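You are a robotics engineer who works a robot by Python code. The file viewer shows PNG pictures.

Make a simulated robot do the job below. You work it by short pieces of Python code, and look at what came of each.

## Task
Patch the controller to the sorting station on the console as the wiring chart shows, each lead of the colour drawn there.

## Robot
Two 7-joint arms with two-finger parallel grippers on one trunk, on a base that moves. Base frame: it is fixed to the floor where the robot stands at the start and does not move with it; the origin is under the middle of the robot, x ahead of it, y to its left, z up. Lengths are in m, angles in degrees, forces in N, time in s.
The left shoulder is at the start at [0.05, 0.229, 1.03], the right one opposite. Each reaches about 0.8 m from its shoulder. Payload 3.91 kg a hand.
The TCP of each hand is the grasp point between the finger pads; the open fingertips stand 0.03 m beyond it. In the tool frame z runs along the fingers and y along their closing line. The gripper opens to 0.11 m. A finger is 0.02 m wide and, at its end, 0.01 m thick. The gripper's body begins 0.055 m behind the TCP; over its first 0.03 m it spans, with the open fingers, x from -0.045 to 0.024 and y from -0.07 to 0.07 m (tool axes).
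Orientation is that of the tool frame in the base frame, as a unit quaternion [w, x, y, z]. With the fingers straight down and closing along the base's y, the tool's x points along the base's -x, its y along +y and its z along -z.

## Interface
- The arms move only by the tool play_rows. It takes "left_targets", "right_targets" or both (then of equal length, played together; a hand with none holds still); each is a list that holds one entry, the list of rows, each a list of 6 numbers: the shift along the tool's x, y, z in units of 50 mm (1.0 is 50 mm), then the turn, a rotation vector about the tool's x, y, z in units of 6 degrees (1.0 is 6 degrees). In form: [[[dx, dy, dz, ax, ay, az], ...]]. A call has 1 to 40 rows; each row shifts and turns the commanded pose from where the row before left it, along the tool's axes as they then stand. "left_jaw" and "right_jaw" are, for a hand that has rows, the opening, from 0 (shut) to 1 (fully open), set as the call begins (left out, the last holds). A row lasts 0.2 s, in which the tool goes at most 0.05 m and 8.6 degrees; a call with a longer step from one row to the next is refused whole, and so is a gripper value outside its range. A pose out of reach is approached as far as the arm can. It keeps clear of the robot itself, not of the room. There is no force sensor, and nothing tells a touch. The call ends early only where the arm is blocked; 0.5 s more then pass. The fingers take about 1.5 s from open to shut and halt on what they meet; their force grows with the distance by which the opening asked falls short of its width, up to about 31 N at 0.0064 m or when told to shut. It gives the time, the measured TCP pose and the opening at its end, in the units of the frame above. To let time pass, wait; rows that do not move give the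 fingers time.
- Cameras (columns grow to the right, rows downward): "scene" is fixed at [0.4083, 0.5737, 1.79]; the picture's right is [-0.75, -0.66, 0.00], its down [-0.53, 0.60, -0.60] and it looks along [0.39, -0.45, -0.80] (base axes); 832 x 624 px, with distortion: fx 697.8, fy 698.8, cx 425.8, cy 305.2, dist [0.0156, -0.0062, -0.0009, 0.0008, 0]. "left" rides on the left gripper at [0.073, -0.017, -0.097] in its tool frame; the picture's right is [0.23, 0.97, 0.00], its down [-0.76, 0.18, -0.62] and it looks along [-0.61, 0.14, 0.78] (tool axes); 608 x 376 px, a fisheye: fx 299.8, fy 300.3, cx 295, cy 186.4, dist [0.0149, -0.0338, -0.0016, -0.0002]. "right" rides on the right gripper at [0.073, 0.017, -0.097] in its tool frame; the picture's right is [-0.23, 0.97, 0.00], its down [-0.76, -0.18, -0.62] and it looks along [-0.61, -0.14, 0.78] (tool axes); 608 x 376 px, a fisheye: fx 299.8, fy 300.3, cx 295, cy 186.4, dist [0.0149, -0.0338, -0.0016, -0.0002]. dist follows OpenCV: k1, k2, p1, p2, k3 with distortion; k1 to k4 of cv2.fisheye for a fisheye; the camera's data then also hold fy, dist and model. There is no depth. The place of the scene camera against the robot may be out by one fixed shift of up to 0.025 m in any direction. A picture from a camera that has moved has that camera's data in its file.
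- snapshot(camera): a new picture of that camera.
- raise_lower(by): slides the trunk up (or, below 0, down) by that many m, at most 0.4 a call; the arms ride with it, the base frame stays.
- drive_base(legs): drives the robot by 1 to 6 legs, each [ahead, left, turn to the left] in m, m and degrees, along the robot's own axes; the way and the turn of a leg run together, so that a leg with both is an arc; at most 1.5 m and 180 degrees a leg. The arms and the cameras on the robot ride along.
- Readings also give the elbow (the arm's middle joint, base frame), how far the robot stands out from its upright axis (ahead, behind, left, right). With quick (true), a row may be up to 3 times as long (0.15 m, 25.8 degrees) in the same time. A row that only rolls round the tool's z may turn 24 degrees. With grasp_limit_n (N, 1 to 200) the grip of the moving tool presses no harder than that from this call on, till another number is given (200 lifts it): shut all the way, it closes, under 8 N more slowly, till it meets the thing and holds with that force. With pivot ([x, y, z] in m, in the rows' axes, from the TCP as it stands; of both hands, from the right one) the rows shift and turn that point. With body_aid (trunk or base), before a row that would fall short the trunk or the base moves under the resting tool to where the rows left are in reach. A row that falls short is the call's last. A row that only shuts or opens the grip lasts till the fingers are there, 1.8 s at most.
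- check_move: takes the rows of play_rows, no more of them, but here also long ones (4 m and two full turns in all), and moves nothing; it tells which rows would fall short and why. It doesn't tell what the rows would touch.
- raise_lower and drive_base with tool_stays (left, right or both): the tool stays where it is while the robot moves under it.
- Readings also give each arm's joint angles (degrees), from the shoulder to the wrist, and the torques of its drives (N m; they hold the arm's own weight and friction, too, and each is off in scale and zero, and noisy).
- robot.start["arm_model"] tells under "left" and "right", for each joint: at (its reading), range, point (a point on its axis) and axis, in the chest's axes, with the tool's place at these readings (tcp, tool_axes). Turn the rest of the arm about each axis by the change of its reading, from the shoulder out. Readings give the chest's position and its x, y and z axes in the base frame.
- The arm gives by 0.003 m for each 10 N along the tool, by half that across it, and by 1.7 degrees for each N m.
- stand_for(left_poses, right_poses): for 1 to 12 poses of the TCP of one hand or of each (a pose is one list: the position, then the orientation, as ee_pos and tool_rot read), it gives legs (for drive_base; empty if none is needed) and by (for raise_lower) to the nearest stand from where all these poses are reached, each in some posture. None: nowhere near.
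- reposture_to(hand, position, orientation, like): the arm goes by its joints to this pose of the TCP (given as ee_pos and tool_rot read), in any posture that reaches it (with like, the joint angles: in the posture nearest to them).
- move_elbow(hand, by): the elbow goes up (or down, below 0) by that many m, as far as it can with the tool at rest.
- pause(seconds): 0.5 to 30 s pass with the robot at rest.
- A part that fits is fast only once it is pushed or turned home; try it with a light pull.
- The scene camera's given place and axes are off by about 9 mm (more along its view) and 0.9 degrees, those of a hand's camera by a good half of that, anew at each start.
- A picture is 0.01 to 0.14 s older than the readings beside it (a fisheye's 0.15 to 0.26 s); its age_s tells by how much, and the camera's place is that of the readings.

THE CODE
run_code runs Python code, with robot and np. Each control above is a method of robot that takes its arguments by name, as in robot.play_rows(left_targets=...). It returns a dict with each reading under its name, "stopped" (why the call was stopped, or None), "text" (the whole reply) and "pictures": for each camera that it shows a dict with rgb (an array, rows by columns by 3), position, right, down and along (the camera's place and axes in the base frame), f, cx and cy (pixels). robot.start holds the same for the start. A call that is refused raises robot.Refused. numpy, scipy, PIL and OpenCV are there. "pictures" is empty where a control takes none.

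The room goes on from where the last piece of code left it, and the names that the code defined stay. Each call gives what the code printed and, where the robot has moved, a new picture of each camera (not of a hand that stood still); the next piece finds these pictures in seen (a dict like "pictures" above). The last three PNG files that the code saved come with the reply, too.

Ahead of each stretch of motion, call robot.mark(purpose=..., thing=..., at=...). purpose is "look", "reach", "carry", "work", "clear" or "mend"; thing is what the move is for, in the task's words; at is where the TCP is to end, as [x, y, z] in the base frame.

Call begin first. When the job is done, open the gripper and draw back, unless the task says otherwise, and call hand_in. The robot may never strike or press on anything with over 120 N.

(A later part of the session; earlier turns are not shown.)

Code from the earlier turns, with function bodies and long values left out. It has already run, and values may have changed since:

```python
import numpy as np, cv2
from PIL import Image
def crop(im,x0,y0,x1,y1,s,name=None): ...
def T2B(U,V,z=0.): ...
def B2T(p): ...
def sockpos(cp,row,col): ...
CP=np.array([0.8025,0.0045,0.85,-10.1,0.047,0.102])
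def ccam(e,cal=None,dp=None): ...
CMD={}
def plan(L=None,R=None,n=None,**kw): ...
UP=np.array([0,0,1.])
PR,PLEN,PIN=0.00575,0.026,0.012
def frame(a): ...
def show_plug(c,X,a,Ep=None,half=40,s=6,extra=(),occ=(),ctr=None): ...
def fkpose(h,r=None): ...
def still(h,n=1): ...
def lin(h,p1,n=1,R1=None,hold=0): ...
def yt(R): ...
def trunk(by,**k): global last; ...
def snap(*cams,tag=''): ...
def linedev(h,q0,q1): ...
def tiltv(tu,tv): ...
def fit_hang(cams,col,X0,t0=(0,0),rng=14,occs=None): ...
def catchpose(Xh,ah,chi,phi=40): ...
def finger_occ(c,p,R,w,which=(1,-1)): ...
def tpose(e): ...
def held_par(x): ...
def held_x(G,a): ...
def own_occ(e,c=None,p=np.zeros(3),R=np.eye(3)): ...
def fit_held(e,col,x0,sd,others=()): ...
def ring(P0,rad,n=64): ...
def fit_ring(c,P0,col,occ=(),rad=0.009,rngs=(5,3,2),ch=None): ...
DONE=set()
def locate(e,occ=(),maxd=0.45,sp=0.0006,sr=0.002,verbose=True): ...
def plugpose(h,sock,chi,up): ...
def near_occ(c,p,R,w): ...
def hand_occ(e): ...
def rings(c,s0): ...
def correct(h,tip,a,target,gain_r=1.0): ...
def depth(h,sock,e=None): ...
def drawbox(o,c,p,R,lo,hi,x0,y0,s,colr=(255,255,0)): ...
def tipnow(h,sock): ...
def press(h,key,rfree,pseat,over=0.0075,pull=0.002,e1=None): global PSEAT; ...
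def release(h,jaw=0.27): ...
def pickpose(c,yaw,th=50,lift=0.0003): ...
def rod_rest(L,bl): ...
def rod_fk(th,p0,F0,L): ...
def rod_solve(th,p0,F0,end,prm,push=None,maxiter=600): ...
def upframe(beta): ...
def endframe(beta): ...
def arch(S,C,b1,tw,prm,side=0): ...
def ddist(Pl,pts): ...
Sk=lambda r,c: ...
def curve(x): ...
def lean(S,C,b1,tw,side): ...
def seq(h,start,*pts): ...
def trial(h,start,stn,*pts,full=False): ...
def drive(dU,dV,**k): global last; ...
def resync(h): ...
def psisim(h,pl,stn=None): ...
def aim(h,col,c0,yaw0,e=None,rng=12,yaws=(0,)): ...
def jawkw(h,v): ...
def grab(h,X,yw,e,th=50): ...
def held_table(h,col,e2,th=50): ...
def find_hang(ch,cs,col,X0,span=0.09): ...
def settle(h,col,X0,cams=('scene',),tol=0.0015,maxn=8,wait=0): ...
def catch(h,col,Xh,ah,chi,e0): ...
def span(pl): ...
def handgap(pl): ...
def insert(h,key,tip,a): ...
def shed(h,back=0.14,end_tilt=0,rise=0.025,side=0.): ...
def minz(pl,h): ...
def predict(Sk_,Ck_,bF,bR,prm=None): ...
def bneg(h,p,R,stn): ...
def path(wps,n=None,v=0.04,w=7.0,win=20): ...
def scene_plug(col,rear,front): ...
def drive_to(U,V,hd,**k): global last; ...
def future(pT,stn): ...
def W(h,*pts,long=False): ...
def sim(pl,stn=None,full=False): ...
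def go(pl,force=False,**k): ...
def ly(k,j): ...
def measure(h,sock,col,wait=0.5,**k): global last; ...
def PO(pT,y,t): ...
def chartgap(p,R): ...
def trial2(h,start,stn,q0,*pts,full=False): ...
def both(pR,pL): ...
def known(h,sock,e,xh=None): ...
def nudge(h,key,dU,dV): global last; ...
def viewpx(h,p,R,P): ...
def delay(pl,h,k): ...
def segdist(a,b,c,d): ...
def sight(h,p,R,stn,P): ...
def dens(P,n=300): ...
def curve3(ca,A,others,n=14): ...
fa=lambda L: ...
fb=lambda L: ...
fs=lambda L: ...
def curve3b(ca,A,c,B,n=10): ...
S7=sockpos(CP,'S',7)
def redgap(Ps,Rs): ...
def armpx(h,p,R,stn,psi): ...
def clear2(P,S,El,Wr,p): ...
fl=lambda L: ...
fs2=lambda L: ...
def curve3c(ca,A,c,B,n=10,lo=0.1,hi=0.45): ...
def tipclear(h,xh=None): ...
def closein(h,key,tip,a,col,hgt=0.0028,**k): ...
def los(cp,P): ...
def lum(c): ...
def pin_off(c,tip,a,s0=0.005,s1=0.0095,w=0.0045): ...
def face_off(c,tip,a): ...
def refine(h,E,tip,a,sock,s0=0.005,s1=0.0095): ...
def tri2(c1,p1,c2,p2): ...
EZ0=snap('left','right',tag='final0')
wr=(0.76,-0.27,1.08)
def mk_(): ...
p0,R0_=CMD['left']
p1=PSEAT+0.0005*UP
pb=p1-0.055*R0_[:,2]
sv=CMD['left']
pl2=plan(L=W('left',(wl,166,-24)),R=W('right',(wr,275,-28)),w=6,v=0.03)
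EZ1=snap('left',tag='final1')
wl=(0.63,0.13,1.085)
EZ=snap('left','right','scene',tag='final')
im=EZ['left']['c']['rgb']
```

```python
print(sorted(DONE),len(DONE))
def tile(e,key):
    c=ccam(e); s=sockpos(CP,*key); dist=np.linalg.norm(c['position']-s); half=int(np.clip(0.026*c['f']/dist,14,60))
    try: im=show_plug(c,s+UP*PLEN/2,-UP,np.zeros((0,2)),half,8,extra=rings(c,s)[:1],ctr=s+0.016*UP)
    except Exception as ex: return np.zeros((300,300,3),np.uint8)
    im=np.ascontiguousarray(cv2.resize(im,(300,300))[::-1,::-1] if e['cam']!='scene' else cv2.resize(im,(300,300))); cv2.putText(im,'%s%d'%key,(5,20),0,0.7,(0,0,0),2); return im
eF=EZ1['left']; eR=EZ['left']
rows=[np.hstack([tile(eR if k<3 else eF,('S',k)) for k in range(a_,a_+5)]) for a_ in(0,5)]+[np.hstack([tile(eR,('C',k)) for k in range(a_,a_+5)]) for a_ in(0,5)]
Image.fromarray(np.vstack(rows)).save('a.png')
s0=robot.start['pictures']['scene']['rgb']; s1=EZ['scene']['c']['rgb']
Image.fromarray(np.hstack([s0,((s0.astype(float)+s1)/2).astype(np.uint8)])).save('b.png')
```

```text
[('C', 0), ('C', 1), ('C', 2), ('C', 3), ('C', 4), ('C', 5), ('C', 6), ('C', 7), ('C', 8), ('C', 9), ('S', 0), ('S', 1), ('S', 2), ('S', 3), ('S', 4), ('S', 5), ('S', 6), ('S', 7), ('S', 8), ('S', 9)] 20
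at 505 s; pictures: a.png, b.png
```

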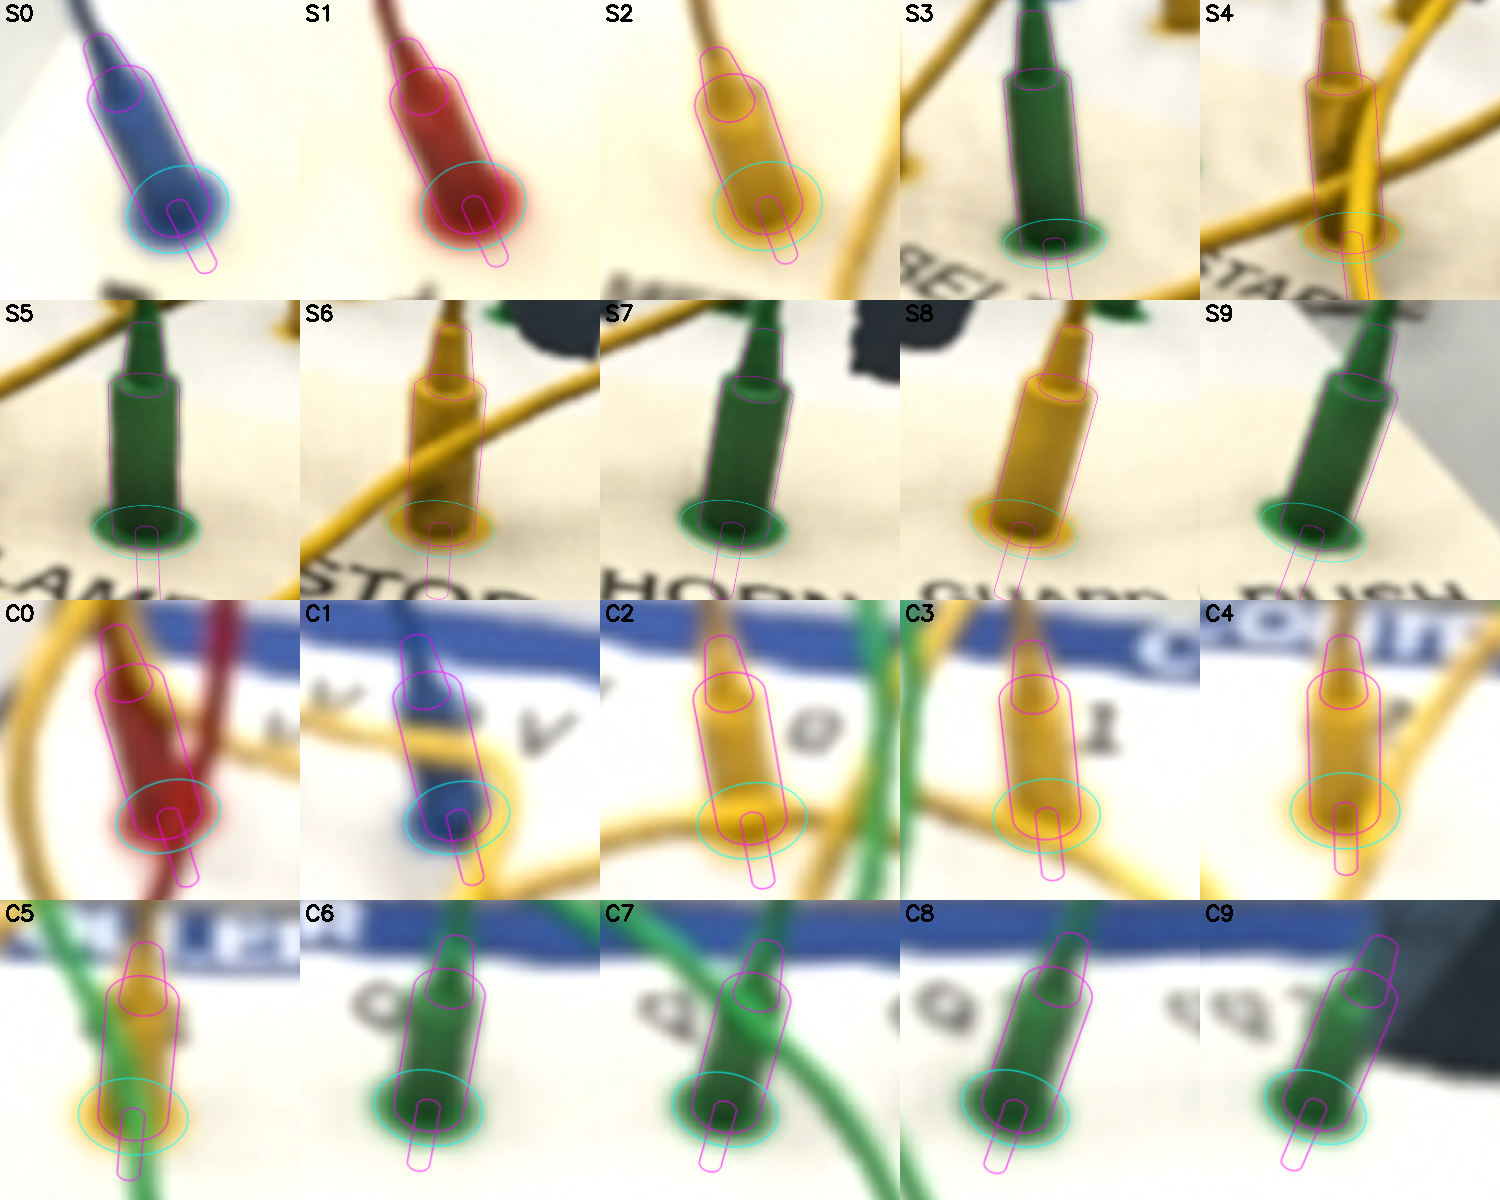

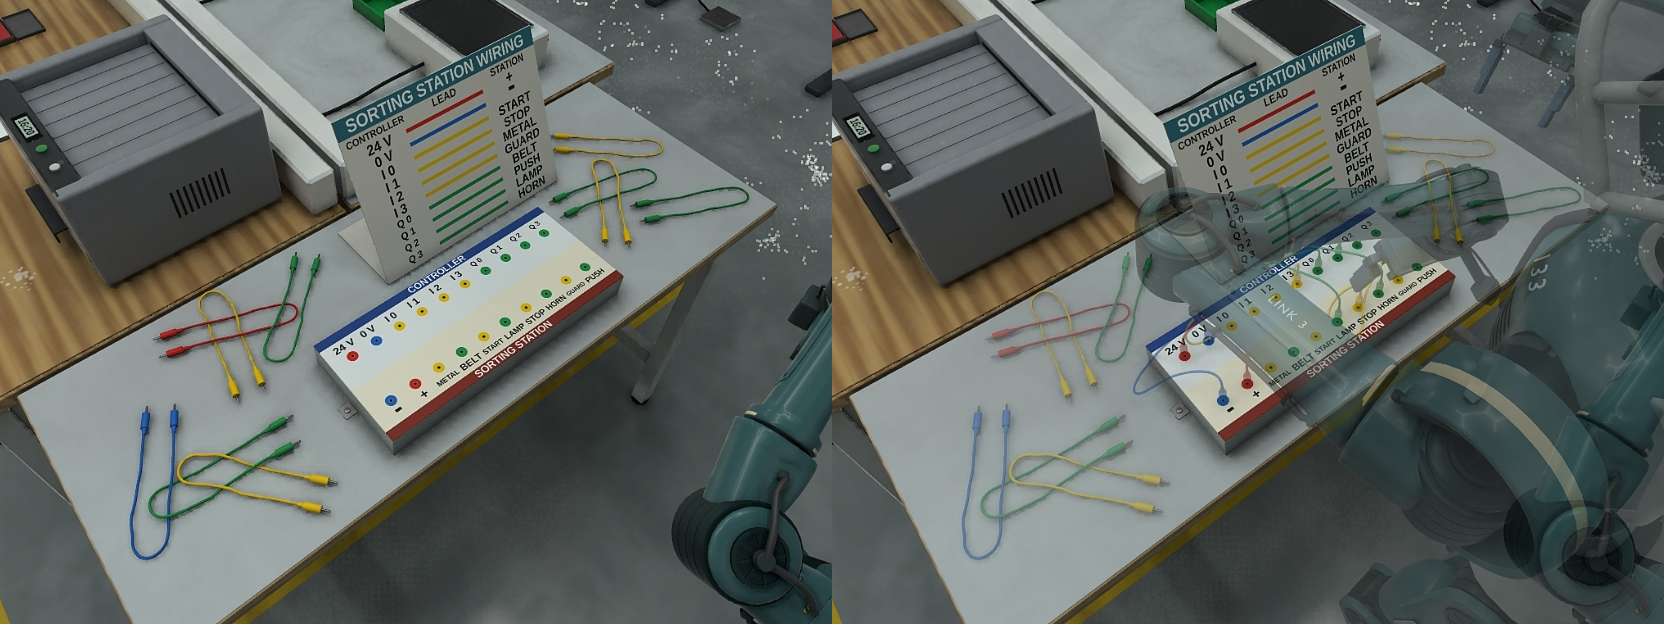

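Request:
hand_in()

```text
Handed in.
```

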